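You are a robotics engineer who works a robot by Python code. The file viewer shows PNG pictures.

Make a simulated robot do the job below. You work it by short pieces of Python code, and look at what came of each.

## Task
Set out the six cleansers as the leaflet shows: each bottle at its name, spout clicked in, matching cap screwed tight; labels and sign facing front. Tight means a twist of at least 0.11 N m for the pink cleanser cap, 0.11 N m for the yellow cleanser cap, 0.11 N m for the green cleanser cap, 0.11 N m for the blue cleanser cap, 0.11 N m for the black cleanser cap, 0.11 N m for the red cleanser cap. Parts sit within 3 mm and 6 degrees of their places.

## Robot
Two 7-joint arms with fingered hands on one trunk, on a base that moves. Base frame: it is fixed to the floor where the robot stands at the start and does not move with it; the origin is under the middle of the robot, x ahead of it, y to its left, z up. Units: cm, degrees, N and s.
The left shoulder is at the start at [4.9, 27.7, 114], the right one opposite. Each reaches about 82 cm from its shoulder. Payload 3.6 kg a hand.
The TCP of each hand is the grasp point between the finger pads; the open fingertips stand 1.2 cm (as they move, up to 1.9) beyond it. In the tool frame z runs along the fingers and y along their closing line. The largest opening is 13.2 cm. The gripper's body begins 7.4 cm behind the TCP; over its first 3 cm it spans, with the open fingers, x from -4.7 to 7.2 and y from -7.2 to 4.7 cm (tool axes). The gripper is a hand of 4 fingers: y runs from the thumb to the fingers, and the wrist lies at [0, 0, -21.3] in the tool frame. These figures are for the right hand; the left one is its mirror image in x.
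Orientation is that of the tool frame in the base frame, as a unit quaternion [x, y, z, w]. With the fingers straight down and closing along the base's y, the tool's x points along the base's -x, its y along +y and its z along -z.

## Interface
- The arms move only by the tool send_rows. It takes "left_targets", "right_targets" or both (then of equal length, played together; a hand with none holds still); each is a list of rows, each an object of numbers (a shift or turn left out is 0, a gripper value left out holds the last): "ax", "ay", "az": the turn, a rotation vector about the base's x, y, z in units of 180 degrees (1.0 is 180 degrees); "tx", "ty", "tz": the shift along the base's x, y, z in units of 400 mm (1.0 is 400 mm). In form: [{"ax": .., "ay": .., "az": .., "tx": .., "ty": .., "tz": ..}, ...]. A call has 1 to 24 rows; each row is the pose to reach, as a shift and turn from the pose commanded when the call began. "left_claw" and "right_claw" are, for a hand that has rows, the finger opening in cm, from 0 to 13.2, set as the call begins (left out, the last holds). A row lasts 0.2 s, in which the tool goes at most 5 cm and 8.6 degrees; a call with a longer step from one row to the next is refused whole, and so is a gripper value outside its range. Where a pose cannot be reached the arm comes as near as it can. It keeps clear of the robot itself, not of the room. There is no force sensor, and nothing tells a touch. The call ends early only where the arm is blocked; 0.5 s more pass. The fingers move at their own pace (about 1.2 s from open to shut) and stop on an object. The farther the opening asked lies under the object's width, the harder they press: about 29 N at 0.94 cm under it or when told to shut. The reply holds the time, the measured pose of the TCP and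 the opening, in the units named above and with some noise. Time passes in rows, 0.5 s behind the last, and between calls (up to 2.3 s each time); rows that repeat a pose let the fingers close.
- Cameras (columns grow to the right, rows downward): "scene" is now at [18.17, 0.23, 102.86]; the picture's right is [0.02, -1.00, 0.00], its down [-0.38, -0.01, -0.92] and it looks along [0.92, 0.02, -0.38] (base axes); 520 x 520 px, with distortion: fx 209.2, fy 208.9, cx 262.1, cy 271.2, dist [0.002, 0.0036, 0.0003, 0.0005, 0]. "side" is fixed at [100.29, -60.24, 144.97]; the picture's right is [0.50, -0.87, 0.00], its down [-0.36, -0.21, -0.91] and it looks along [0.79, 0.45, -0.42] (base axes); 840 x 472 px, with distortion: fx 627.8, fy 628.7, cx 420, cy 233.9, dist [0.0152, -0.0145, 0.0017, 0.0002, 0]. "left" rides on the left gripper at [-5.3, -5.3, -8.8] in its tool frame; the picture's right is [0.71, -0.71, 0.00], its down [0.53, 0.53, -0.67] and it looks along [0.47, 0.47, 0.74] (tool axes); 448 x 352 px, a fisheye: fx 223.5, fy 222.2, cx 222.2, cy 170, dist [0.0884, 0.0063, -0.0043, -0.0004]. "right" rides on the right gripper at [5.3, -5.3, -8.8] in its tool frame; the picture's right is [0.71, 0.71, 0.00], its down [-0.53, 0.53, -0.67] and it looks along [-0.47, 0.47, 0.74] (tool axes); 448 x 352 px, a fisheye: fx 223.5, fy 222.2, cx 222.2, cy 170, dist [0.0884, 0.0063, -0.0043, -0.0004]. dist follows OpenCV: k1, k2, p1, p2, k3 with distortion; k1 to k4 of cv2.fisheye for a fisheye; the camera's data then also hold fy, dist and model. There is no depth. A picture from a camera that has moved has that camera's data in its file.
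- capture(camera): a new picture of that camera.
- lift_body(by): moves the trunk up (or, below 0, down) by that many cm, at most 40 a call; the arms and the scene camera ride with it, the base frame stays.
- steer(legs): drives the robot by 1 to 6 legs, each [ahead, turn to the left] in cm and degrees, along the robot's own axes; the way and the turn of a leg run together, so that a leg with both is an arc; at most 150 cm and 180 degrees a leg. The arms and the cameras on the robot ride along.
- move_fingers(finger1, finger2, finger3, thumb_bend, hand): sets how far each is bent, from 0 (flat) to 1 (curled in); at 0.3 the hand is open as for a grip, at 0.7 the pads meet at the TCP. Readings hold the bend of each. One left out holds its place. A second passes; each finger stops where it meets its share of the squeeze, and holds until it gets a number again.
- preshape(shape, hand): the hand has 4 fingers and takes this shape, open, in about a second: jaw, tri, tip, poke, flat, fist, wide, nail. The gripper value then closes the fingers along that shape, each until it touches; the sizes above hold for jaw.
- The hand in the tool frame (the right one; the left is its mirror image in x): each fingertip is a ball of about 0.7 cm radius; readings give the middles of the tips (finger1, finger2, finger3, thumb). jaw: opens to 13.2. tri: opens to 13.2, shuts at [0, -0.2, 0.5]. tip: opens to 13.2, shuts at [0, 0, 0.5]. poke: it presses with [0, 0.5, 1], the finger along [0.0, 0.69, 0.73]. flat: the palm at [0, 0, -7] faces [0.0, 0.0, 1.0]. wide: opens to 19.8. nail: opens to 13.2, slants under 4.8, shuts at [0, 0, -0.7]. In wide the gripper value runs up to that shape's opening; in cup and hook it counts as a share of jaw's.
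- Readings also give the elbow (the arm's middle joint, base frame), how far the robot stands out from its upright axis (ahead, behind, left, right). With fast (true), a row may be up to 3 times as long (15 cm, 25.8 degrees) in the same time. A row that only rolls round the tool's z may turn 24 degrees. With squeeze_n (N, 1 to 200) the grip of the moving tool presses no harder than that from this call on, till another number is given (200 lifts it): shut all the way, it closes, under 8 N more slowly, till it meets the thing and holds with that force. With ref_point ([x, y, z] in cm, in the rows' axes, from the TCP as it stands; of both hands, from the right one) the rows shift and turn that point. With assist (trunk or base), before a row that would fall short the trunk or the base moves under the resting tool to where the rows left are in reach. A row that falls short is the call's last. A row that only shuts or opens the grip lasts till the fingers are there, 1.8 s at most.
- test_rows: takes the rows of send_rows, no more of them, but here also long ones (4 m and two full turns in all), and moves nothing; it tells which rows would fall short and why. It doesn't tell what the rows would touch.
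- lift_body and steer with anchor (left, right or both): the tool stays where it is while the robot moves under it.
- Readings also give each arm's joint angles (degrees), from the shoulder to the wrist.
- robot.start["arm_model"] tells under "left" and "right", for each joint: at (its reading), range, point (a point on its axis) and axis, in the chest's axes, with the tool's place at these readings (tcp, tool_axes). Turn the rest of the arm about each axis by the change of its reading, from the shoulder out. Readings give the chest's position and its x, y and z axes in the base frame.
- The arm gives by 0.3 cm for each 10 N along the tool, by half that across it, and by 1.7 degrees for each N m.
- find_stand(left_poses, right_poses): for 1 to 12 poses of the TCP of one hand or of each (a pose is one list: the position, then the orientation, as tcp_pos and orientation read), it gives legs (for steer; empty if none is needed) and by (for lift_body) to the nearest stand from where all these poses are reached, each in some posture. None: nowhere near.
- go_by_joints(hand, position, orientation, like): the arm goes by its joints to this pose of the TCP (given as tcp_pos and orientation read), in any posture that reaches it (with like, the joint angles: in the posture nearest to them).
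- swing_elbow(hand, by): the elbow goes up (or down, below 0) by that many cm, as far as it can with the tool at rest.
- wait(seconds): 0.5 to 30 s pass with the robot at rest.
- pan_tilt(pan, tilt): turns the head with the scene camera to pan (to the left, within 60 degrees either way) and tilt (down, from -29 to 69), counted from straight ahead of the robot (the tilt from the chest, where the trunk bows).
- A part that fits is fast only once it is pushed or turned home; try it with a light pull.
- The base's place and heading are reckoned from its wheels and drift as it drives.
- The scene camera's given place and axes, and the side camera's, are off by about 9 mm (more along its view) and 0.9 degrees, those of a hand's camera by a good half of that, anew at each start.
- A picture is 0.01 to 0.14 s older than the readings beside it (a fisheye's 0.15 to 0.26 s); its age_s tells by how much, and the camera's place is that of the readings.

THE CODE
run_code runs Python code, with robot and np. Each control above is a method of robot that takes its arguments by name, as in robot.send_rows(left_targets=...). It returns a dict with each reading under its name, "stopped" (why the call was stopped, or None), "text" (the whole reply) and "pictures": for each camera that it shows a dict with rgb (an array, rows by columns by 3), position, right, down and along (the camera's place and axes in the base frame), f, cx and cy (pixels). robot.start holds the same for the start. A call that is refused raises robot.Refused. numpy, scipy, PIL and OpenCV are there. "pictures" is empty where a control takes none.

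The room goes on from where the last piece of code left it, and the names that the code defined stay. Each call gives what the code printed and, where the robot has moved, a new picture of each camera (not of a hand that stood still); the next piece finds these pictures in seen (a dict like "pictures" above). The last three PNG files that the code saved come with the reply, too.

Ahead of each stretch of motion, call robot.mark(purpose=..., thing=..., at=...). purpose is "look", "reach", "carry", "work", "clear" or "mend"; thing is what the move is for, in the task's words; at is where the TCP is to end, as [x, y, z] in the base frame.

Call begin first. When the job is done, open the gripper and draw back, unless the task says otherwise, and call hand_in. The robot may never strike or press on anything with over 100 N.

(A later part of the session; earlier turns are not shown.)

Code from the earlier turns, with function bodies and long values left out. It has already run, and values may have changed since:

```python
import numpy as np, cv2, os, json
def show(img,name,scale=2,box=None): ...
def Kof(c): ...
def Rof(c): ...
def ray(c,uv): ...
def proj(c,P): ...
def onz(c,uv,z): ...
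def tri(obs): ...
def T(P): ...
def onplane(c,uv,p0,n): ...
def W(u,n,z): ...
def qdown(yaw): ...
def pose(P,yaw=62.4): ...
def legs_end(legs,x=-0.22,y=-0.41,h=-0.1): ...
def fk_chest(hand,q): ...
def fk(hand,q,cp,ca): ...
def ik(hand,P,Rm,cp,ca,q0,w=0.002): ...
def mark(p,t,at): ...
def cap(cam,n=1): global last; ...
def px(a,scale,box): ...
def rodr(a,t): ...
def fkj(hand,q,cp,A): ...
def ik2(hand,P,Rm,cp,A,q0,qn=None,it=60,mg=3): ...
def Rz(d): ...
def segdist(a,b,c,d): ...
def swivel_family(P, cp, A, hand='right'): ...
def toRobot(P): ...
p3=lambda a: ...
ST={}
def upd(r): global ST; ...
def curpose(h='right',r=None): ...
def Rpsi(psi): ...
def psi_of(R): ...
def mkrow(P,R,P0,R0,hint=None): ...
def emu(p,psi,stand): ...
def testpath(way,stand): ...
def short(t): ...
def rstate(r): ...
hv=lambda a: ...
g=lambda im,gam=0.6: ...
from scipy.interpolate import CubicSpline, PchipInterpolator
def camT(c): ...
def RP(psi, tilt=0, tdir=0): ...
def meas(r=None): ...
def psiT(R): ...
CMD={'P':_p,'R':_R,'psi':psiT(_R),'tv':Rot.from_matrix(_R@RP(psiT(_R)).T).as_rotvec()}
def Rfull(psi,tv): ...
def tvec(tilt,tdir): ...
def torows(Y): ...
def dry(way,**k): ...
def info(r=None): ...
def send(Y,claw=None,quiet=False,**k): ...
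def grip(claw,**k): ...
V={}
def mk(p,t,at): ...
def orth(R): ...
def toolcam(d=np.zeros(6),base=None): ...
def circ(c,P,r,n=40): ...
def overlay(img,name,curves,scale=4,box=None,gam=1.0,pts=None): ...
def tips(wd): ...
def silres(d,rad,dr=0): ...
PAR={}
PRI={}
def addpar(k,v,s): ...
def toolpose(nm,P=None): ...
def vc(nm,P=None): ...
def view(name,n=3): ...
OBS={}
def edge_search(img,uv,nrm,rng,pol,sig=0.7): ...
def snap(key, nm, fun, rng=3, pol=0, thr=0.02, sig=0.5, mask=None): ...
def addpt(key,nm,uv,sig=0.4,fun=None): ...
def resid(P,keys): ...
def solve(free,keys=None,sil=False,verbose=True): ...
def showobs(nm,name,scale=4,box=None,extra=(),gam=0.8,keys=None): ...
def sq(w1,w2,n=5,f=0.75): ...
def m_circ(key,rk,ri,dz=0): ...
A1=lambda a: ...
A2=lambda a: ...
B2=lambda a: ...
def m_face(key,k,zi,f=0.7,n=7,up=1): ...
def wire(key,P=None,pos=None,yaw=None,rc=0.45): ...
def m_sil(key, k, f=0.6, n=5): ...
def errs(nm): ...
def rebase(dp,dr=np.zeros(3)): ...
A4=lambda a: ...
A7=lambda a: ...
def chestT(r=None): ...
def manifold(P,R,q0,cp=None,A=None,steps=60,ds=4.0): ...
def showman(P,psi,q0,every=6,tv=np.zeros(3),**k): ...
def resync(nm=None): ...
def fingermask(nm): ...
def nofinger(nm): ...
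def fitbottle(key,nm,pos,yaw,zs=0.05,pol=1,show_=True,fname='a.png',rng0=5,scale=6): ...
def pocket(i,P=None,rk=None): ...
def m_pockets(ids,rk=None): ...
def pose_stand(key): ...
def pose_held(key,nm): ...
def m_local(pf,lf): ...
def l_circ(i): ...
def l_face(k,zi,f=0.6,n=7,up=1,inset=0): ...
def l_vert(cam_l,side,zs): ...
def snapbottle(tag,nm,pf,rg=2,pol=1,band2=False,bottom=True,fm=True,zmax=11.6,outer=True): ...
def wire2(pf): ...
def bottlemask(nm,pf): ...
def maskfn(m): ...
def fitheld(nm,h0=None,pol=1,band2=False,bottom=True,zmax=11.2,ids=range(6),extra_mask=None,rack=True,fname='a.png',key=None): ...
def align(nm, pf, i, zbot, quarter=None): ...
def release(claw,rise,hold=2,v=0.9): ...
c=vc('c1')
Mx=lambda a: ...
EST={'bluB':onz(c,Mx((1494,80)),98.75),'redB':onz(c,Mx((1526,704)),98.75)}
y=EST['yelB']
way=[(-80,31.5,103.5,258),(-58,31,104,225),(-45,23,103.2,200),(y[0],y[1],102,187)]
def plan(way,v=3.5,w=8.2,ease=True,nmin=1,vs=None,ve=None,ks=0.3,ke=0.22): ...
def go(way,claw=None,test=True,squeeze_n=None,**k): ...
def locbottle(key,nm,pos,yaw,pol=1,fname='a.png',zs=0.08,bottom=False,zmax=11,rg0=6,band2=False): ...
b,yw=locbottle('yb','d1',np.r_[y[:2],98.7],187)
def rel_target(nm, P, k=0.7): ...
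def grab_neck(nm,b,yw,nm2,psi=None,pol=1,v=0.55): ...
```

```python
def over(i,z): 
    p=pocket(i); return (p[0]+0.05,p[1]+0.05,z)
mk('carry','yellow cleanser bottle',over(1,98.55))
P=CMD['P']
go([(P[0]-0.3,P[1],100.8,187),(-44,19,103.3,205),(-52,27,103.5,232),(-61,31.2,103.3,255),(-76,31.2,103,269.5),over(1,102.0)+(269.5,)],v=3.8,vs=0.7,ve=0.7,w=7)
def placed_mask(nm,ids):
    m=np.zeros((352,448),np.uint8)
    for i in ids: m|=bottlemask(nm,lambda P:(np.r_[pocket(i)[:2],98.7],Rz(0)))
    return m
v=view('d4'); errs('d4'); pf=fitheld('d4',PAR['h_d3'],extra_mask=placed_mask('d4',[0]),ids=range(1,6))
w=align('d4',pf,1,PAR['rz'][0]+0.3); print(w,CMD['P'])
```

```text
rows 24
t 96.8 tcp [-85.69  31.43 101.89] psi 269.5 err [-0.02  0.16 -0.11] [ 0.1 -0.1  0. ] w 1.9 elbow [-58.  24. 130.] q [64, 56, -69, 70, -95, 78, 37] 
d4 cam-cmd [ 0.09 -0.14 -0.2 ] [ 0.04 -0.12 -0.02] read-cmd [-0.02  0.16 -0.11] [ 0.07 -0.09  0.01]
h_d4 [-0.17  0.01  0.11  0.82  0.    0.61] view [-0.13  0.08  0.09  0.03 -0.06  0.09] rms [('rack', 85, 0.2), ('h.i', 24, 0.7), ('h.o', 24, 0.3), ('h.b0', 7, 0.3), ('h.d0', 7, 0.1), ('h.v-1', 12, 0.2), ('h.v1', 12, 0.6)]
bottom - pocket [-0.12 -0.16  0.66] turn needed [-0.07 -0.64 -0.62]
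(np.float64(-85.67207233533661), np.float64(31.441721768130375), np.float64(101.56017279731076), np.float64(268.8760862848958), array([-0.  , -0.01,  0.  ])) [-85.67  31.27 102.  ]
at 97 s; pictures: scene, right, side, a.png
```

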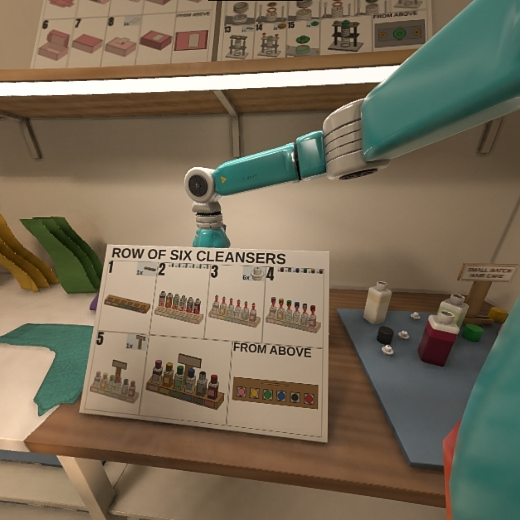

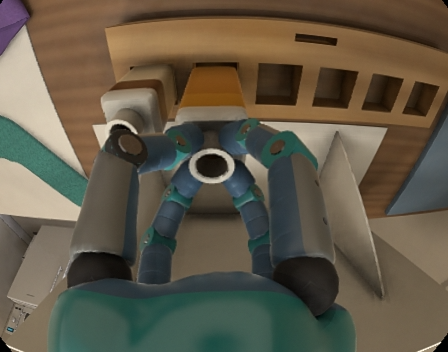

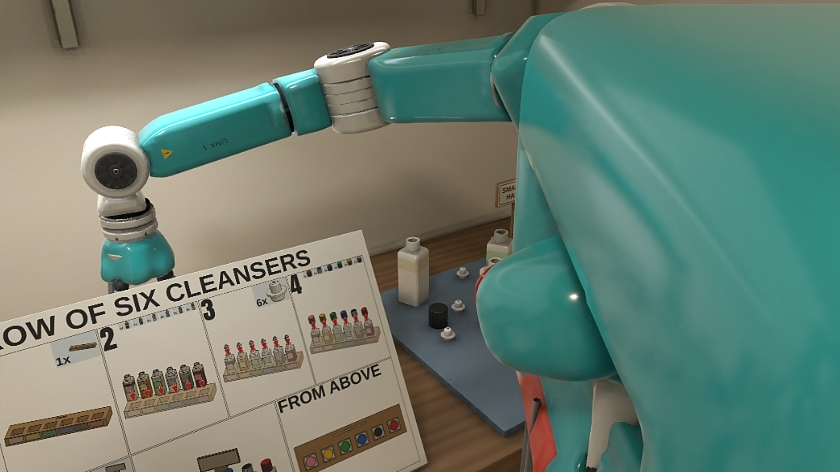

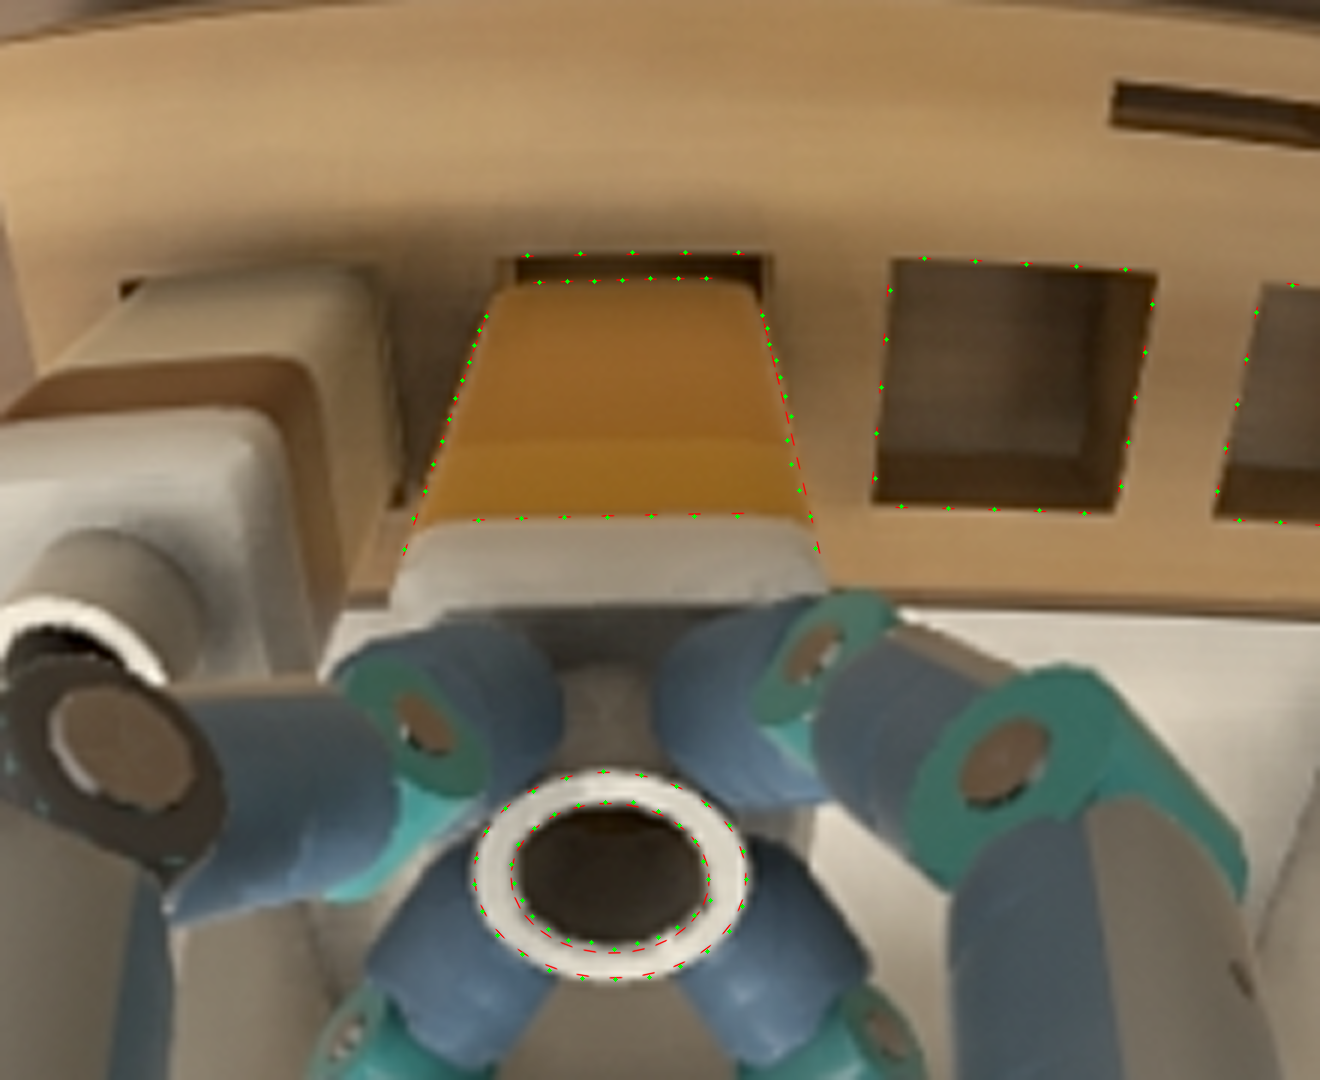

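```python
def insert(i,w,nm0,nm1,pol=1,others=()):
    zin=w[2]-1.1; h0=PAR['h_'+nm0].copy()
    go([w,(w[0],w[1],zin,w[3],w[4])],v=0.33,w=0.6)
    view(nm1); pf=fitheld(nm1,h0,pol=pol,bottom=False,zmax=10,extra_mask=placed_mask(nm1,others),ids=[k for k in range(6) if k not in others and k!=i],rack=len(others)<5,fname='b.png')
    p,R=pf(PAR); dz=PAR['h_'+nm1][2]-h0[2]; print('neck top',p-pocket(i),'slip',dz,'expected',11.6-0.8)
    if dz>0.17 or p[2]-PAR['rz'][0]>11.1 or np.abs(PAR['h_'+nm1][3:5]-h0[3:5]).max()>1.6: raise RuntimeError('caught?')
    go([(w[0],w[1],CMD['P'][2]-(p[2]-98.72),w[3],w[4])],v=0.55)
def checkplaced(i,nm,pol=1,others=()):
    view(nm); locbottle('B%d'%i,nm,np.r_[pocket(i)[:2],98.7],270,pol=pol,zs=0.5,zmax=8.6); print('offset',PAR['B%d'%i]-pocket(i))
insert(1,w,'d4','d5',others=[0])
mk('clear','yellow cleanser bottle',over(1,102.2))
release(5.6,3.6); checkplaced(1,'d6')
```

```text
rows 7
t 98.7 tcp [-85.56  31.55 100.37] psi 268.9 err [ 0.11  0.11 -0.09] [0.2 0.  0. ] w 1.89 elbow [-59.  24. 129.] q [63, 54, -70, 67, -96, 78, 36] 
h_d5 [-0.15  0.01  0.13  0.83  0.05 -0.6 ] view [-0.01 -0.04  0.12 -0.03 -0.09  0.05] rms [('rack', 76, 0.1), ('h.i', 24, 0.7), ('h.o', 24, 0.3), ('h.b0', 7, 0.4), ('h.v-1', 12, 0.1), ('h.v1', 11, 0.3)]
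neck top [ 0.02  0.03 10.93] slip 0.019459402462749492 expected 10.799999999999999
rows 5
t 100.2 tcp [-85.61  31.56  98.71] psi 269.0 err [0.06 0.12 0.12] [0.2 0.  0.2] w 1.9 elbow [-59.  24. 128.] q [62, 52, -70, 66, -96, 76, 36] 
t 102.8 tcp [-85.62  31.49 102.04] psi 268.9 err [ 0.05  0.04 -0.15] [ 0.1 -0.1  0. ] w 5.59 elbow [-58.  24. 130.] q [64, 56, -69, 70, -95, 79, 37] 
B1 [-85.69  31.07  99.28] [269.12] [('B1.i', 24, 0.5), ('B1.o', 20, 0.2), ('B1.b2', 7, 0.2), ('B1.v-1', 12, 0.2), ('B1.v1', 12, 0.2)]
offset [ 0.03 -0.14  9.62]
at 103 s; pictures: scene, right, side, b.png, a.png
```

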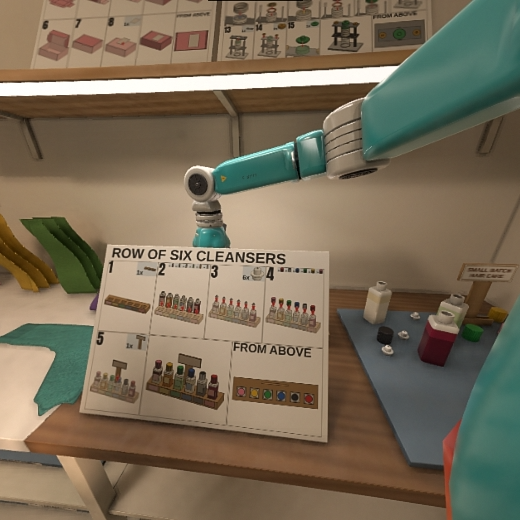

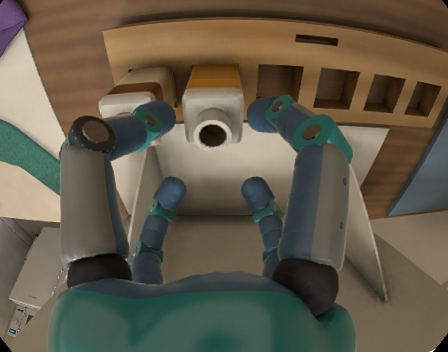

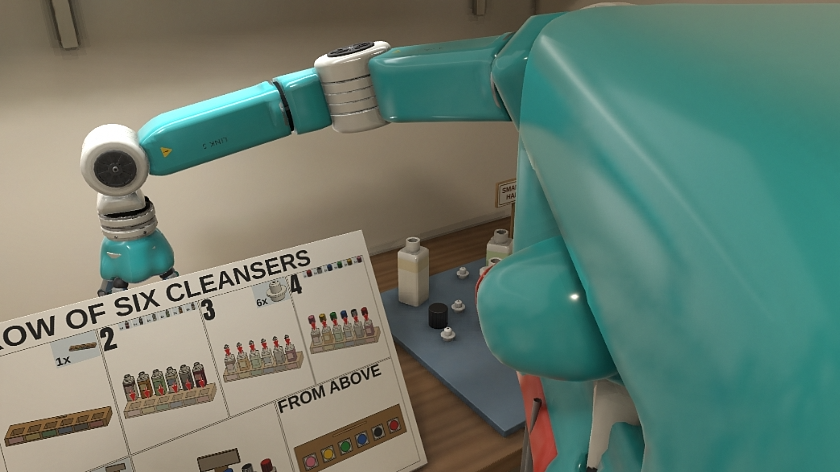

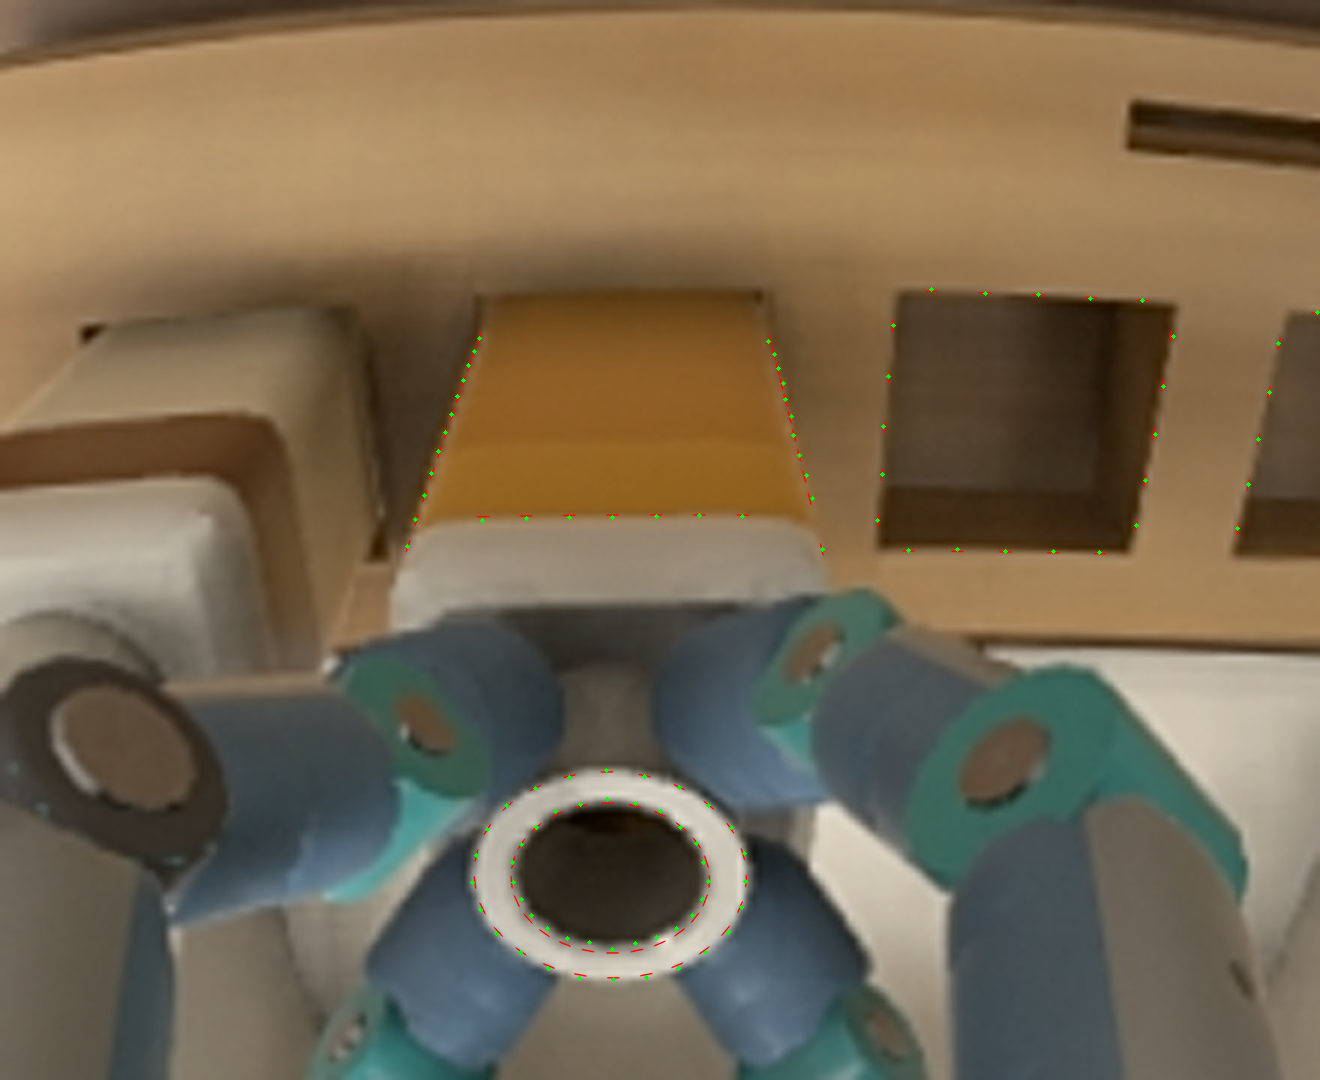

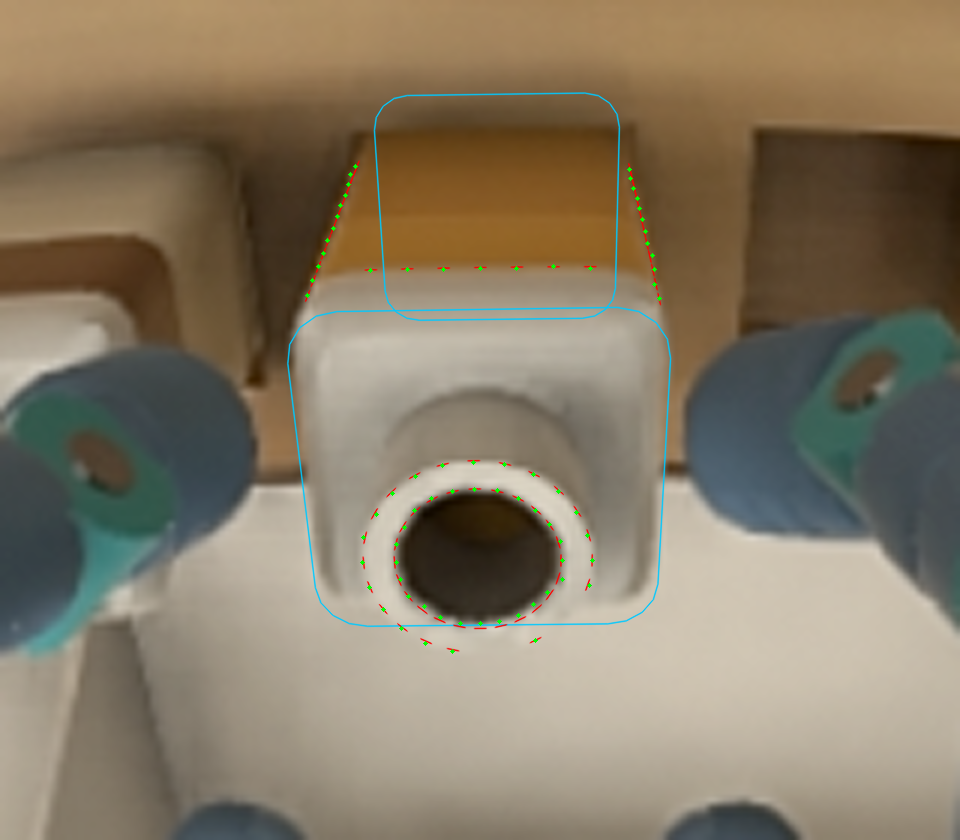

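```python
for nm,key,i,ids in(('d6','B1',1,range(2,6)),('c6','B0',0,range(1,6))):
    PRI['v_'+nm][1][:]=[.2,.2,.5,.15,.15,.15]; PRI[key][1][2]=1
    for it in range(3):
        snap('rack',nm,m_pockets(ids),[3,2,1.5][it],+1,mask=maskfn(fingermask(nm)|bottlemask(nm,pose_stand(key))))
        snapbottle(key,nm,pose_stand(key),2,bottom=False,zmax=8.6)
        solve([key,key+'_y','v_'+nm],[k for k in OBS if k[0]==nm],verbose=2*(it==2))
    print(PAR[key]-pocket(i))
view('d5b') if False else None
c=vc('d6'); overlay(c,'a.png',[proj(c,x) for i in(0,1) for x in wire2(lambda P:(np.r_[pocket(i)[:2],98.7],Rz(-0.4)))[:2]+[wire2(lambda P:(np.r_[pocket(i)[:2],98.7],Rz(-0.4)))[4]]],8,(90,50,260,160),0.8);
```

```text
B1 [-85.748, 31.221, 98.791] +- [0.02, 0.04, 0.08]
  B1_y [269.236] +- [0.74]
  v_d6 [-0.059, 0.149, -0.489, -0.035, -0.016, 0.161] +- [0.02, 0.04, 0.06, 0.14, 0.11, 0.08]
  rms {'d6/rack': (65, 0.13), 'd6/B1.i': (24, 0.45), 'd6/B1.o': (20, 0.21), 'd6/B1.b2': (7, 0.2), 'd6/B1.v-1': (12, 0.18), 'd6/B1.v1': (12, 0.19)}
[-0.03  0.    9.13]
  B0 [-91.952, 31.212, 98.679] +- [0.02, 0.04, 0.08]
  B0_y [269.738] +- [0.78]
  v_c6 [-0.135, 0.113, 0.02, -0.0, -0.043, 0.05] +- [0.02, 0.04, 0.06, 0.14, 0.1, 0.07]
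  rms {'c6/rack': (74, 0.12), 'c6/B0.i': (24, 0.37), 'c6/B0.o': (23, 0.31), 'c6/B0.b2': (7, 0.2), 'c6/B0.v-1': (12, 0.64), 'c6/B0.v1': (11, 0.7)}
[-0.03 -0.05  9.02]
at 103 s; pictures: a.png
```

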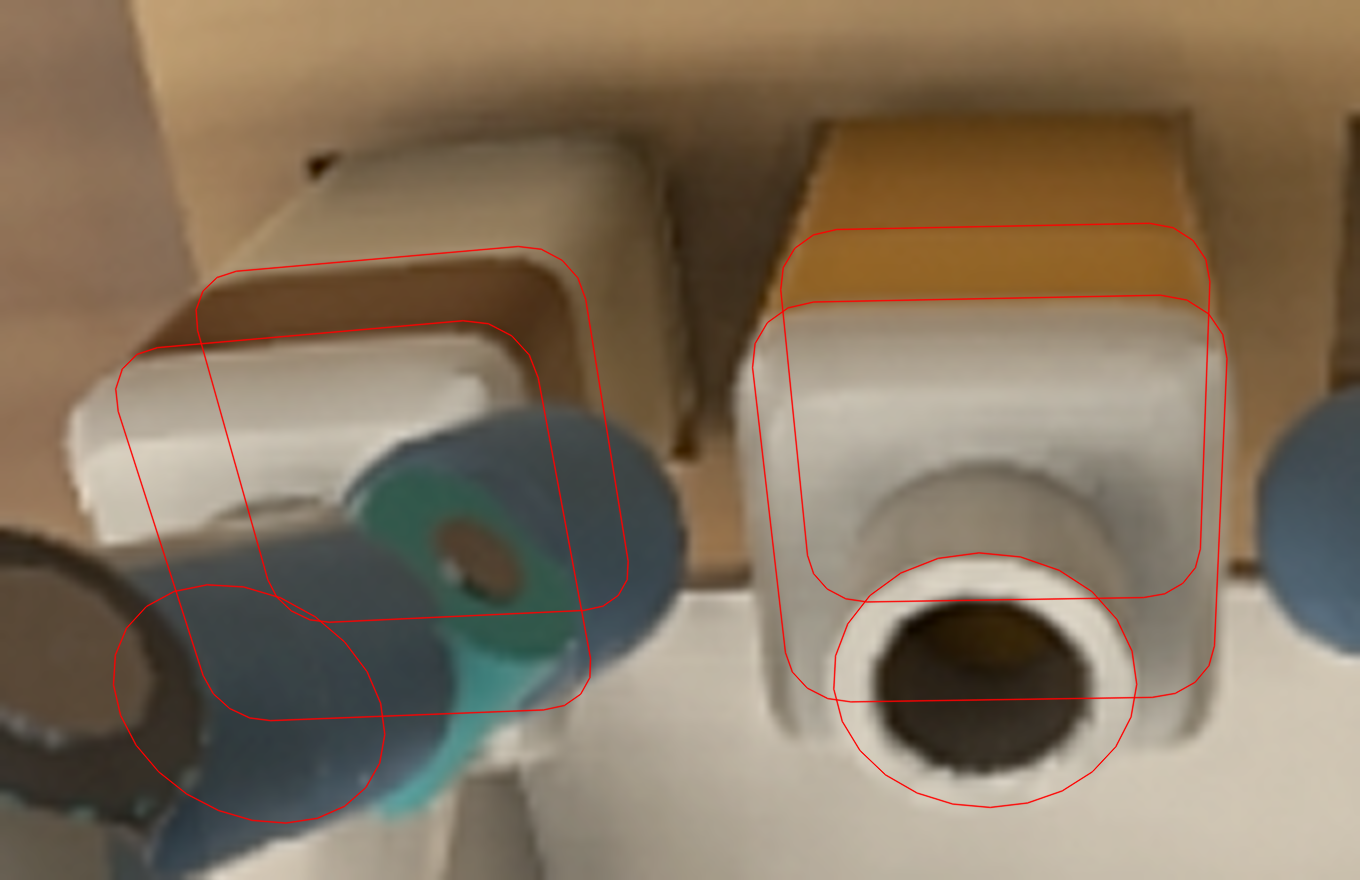

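```python
c=vc('c1')
X=onz(c,Mx([(1560,272),(1660,222)]),87.1); print('green label face',X,np.degrees(np.arctan2(*(X[1]-X[0])[1::-1])))
X=onz(c,Mx([(1700,330),(1772,282)]),94.6); print(X,np.degrees(np.arctan2(*(X[1]-X[0])[1::-1])))
X=onz(c,Mx([(1165,5),(1200,120)]),87.1); print('blue left face',X,np.degrees(np.arctan2(*(X[1]-X[0])[1::-1])))
b,yw=locbottle('bb','c1',EST['bluB'],195,pol=0,fname='a.png')
b_,yw_=locbottle('rb','d1',np.r_[-35.5,24.9,98.75],345,fname='b.png')
show(g(V['d1']['rgb'],.7),'c.png',8,(0,0,130,190))
```

```text
green label face [[-30.09  32.92  87.1 ]
 [-26.62  35.24  87.1 ]] 33.767806628059155
[[-31.14  33.79  94.6 ]
 [-29.21  35.46  94.6 ]] 41.02922704787803
blue left face [[-44.56  38.97  87.1 ]
 [-43.24  35.96  87.1 ]] -66.35205021813097
bb [-42.02  38.51  98.7 ] [205.36] [('bb.i', 24, 0.6), ('bb.o', 17, 0.3), ('bb.b0', 7, 0.9), ('bb.v-1', 12, 0.1)]
rb [-35.4   24.85  98.68] [340.94] [('rb.i', 10, 0.5), ('rb.o', 10, 0.2), ('rb.b0', 7, 0.1), ('rb.b3', 4, 0.2), ('rb.v-1', 11, 0.9), ('rb.v1', 7, 0.2)]
at 103 s; pictures: a.png, b.png, c.png
```

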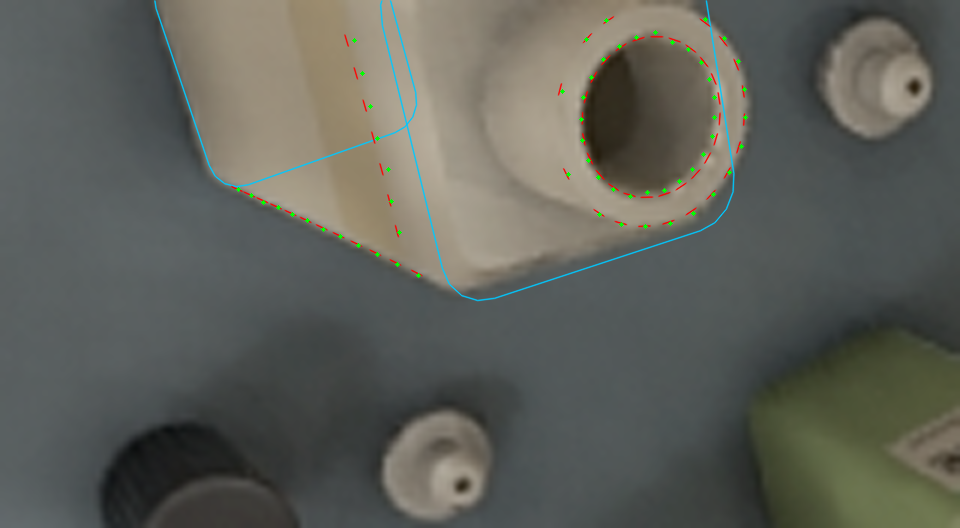

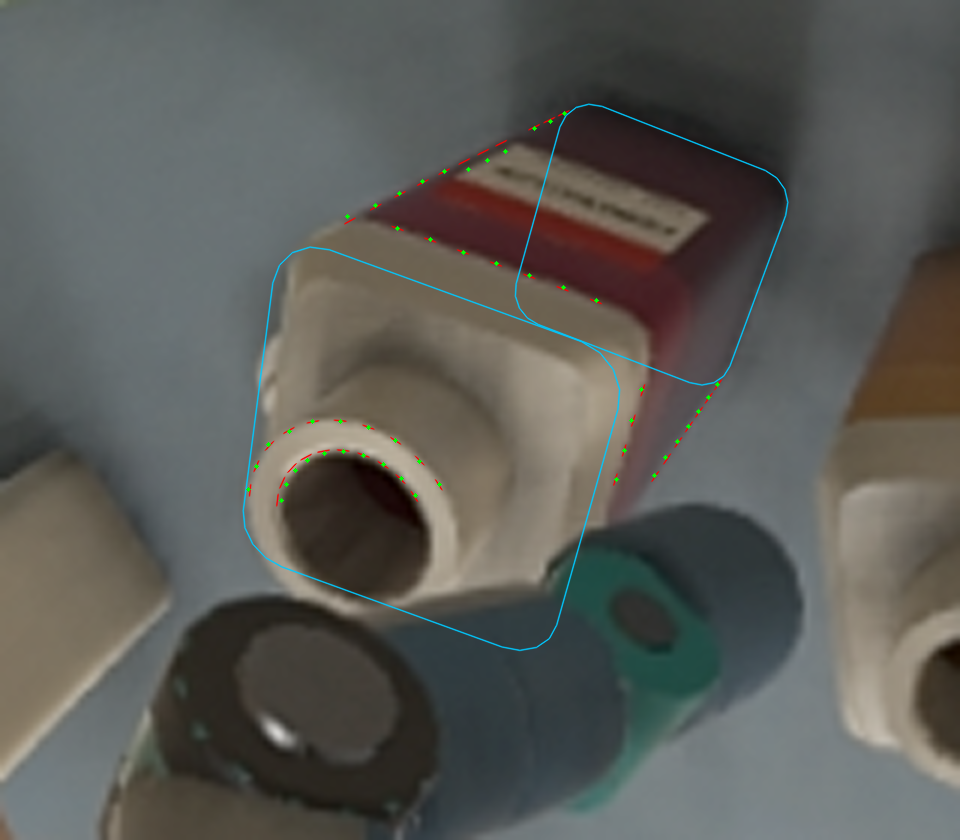

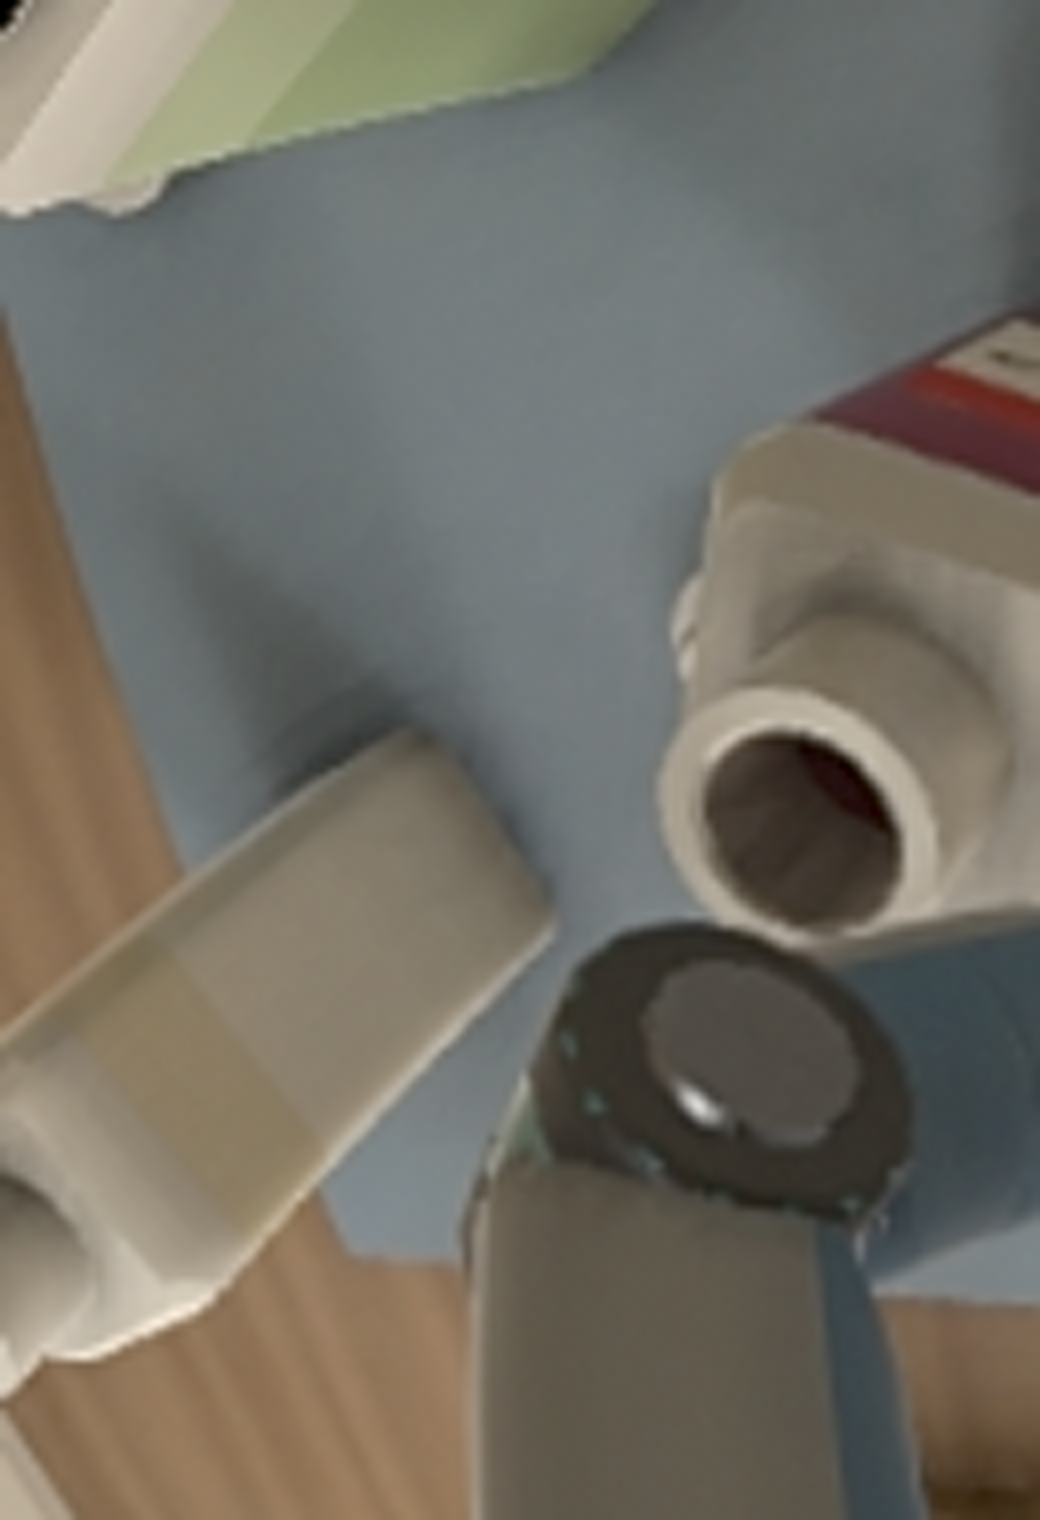

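```python
_plan=plan
def plan(way,settle=True,**k):
    Y=_plan(way,**k)
    if settle:   # make the last step tiny so that the picture behind it is at rest
        prev=Y[-2] if len(Y)>1 else np.r_[CMD['P'],CMD['psi'],CMD['tv']]
        Y=np.r_[Y[:-1],[Y[-1]-(Y[-1]-prev)*0.12],Y[-1:]]
    return Y
gq=np.array([-27.7,32.8])
way=[(-76,31.5,103.5,255),(-56,31.5,104,205),(-40,31.5,103.5,160),(gq[0],gq[1],102,127)]
print(dry(way+[(gq[0],gq[1],98.7,127),(gq[0],gq[1],111.5,135),(-48,31.5,112,195),(-65,31.3,106,250),(-79.5,31.2,102,269.5)]))
mk('reach','green cleanser bottle',(gq[0],gq[1],98.7))
go(way,v=4.5,ve=1.0,vs=2.5)
v=view('e1'); errs('e1'); b,yw=locbottle('gb','e1',np.r_[gq,98.72],127,pol=0)
show(g(v['rgb'],.7),'b.png',3)
```

```text
every row is in reach
rows 22
t 108.0 tcp [-27.58  32.87 101.9 ] psi 127.0 err [ 0.12  0.07 -0.1 ] [-0.2 -0.   0. ] w 5.59 elbow [-30.  16. 146.] q [26, 121, -100, 94, -32, 32, 94] 
e1 cam-cmd [ 0.09  0.1  -0.08] [-0.21 -0.02 -0.06] read-cmd [ 0.12  0.07 -0.1 ] [-0.16 -0.03  0.01]
gb [-27.49  33.    98.81] [127.11] [('gb.i', 24, 0.5), ('gb.o', 18, 0.4), ('gb.b2', 7, 0.6), ('gb.v-1', 12, 0.4), ('gb.v1', 12, 0.4)]
at 108 s; pictures: scene, right, side, a.png, b.png
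```

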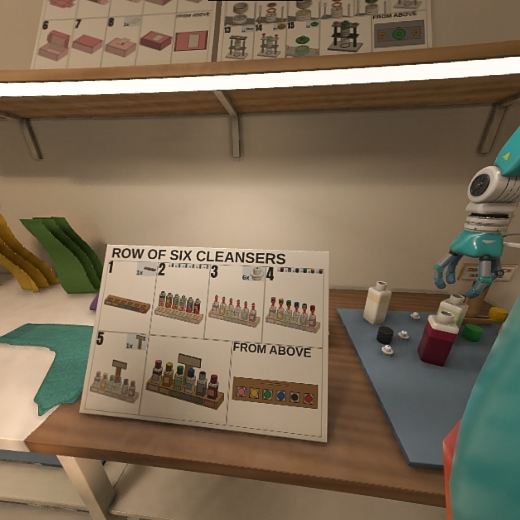

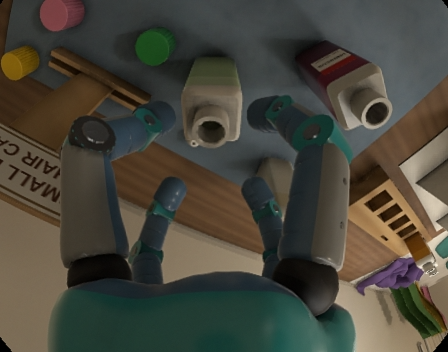

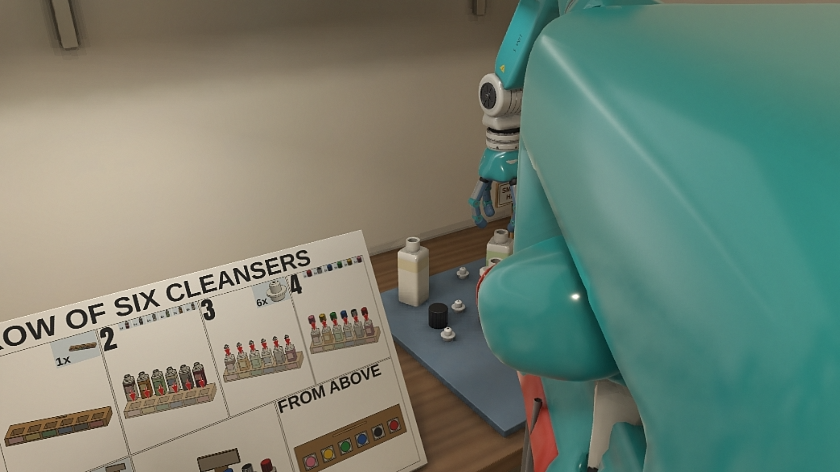

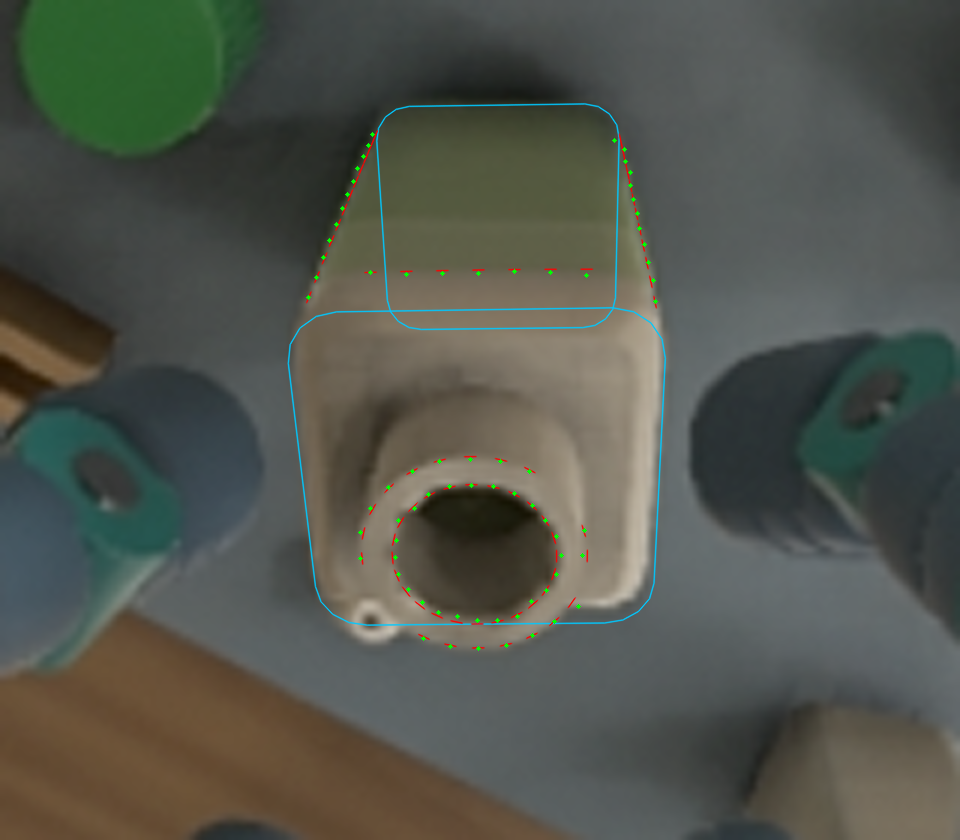

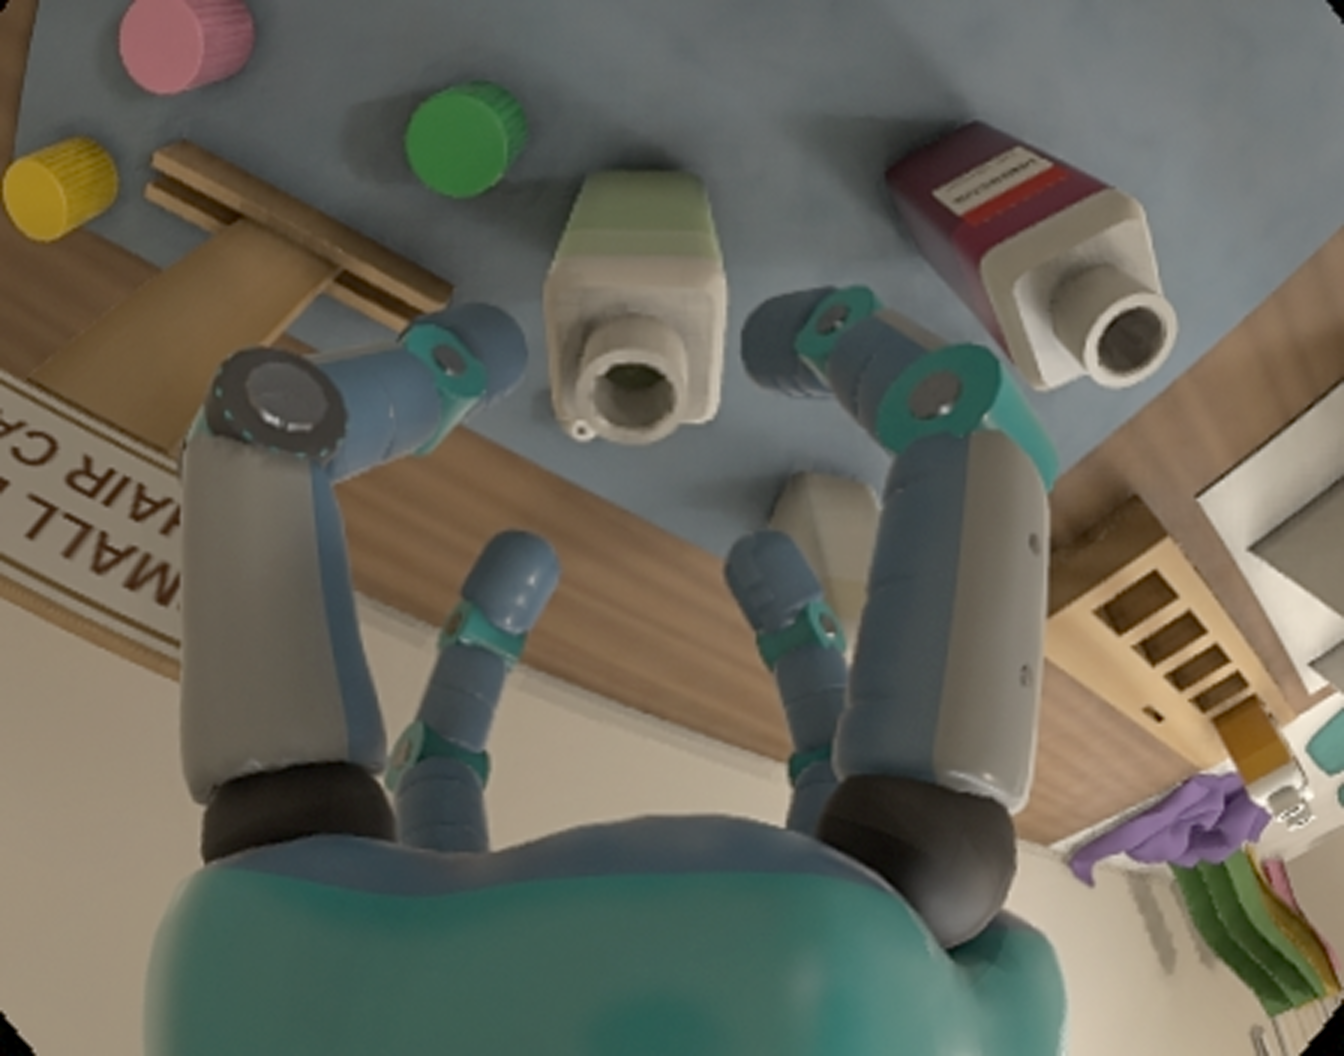

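```python
grab_neck('e1',np.r_[b[:2],98.76],yw,'e2',pol=0)
assert max(np.hypot(*np.array(ST['right_fingertips'])[:,:2].T))<1.85
v=view('e3'); pf=fitheld('e3',rack=False,bottom=False,pol=0,fname='b.png')
mk('carry','green cleanser bottle',over(2,98.55))
P=CMD['P']
go([(P[0],P[1],103,127),(P[0]-1,P[1],109.5,135),(-36,32.3,112,160),(-47,31.5,111.8,195),(-62,31.3,105.5,245),(-73,31.25,103,269.5),over(2,102.0)+(269.5,)],v=3.8,vs=0.8,ve=0.7,w=7.5)
v=view('e4'); errs('e4'); pf=fitheld('e4',PAR['h_e3'],pol=0,extra_mask=placed_mask('e4',[0,1]),ids=range(2,6))
w=align('e4',pf,2,PAR['rz'][0]+0.3); print(w,CMD['P'])
```

```text
rows 9
t 109.9 tcp [-27.41  33.05  98.86] psi 127.0 err [0.14 0.13 0.06] [-0.2 -0.  -0.1] w 5.59 elbow [-31.  17. 144.] q [26, 116, -102, 90, -28, 29, 91] 
tmp [-27.34  32.96  99.01] [125.79] [('tmp.i', 24, 0.8), ('tmp.o', 23, 0.2), ('tmp.b2', 7, 0.4), ('tmp.v-1', 12, 0.3), ('tmp.v1', 11, 0.3)]
neck - tcp [ 0.02 -0.14  0.02]
t 112.2 tcp [-27.49  33.05  98.77] psi 127.0 err [ 0.06  0.12 -0.03] [-0.3  0.  -0.1] w 2.03 elbow [-31.  18. 145.] q [26, 116, -102, 91, -29, 28, 91] 
[[1.66, -0.04, 0.52], [0.05, 1.55, 0.5], [-1.45, 0.02, 0.52], [0.04, -1.6, 0.44]]
h_e3 [-0.08  0.04  0.07  0.63 -0.06 -1.52] view [0. 0. 0. 0. 0. 0.] rms [('h.i', 24, 0.7), ('h.o', 23, 0.3), ('h.b0', 7, 0.4), ('h.v-1', 12, 0.3), ('h.v1', 12, 0.4)]
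rows 32
t 119.8 tcp [-79.43  31.46 101.85] psi 269.7 err [ 0.04  0.24 -0.15] [ 0.1 -0.1  0.2] w 2.1 elbow [-51.  25. 129.] q [54, 65, -61, 84, -98, 79, 39] 
e4 cam-cmd [ 0.03 -0.07  0.01] [0.08 0.06 0.24] read-cmd [ 0.04  0.24 -0.15] [ 0.07 -0.09  0.24]
h_e4 [-0.11  0.06  0.07  0.52 -0.36 -0.41] view [-0.05  0.03 -0.04  0.    0.04 -0.01] rms [('rack', 60, 0.1), ('h.i', 24, 0.7), ('h.o', 24, 0.3), ('h.b0', 7, 0.4), ('h.d0', 7, 0.1), ('h.v-1', 12, 0.3), ('h.v1', 12, 0.5)]
bottom - pocket [-0.16 -0.01  0.7 ] turn needed [-0.44 -0.61  0.25]
(np.float64(-79.43547286521627), np.float64(31.323201877559118), np.float64(101.52443555036943), np.float64(269.75179279600957), array([-0.01, -0.01,  0.  ])) [-79.47  31.22 102.  ]
at 120 s; pictures: scene, right, side, b.png, a.png
```

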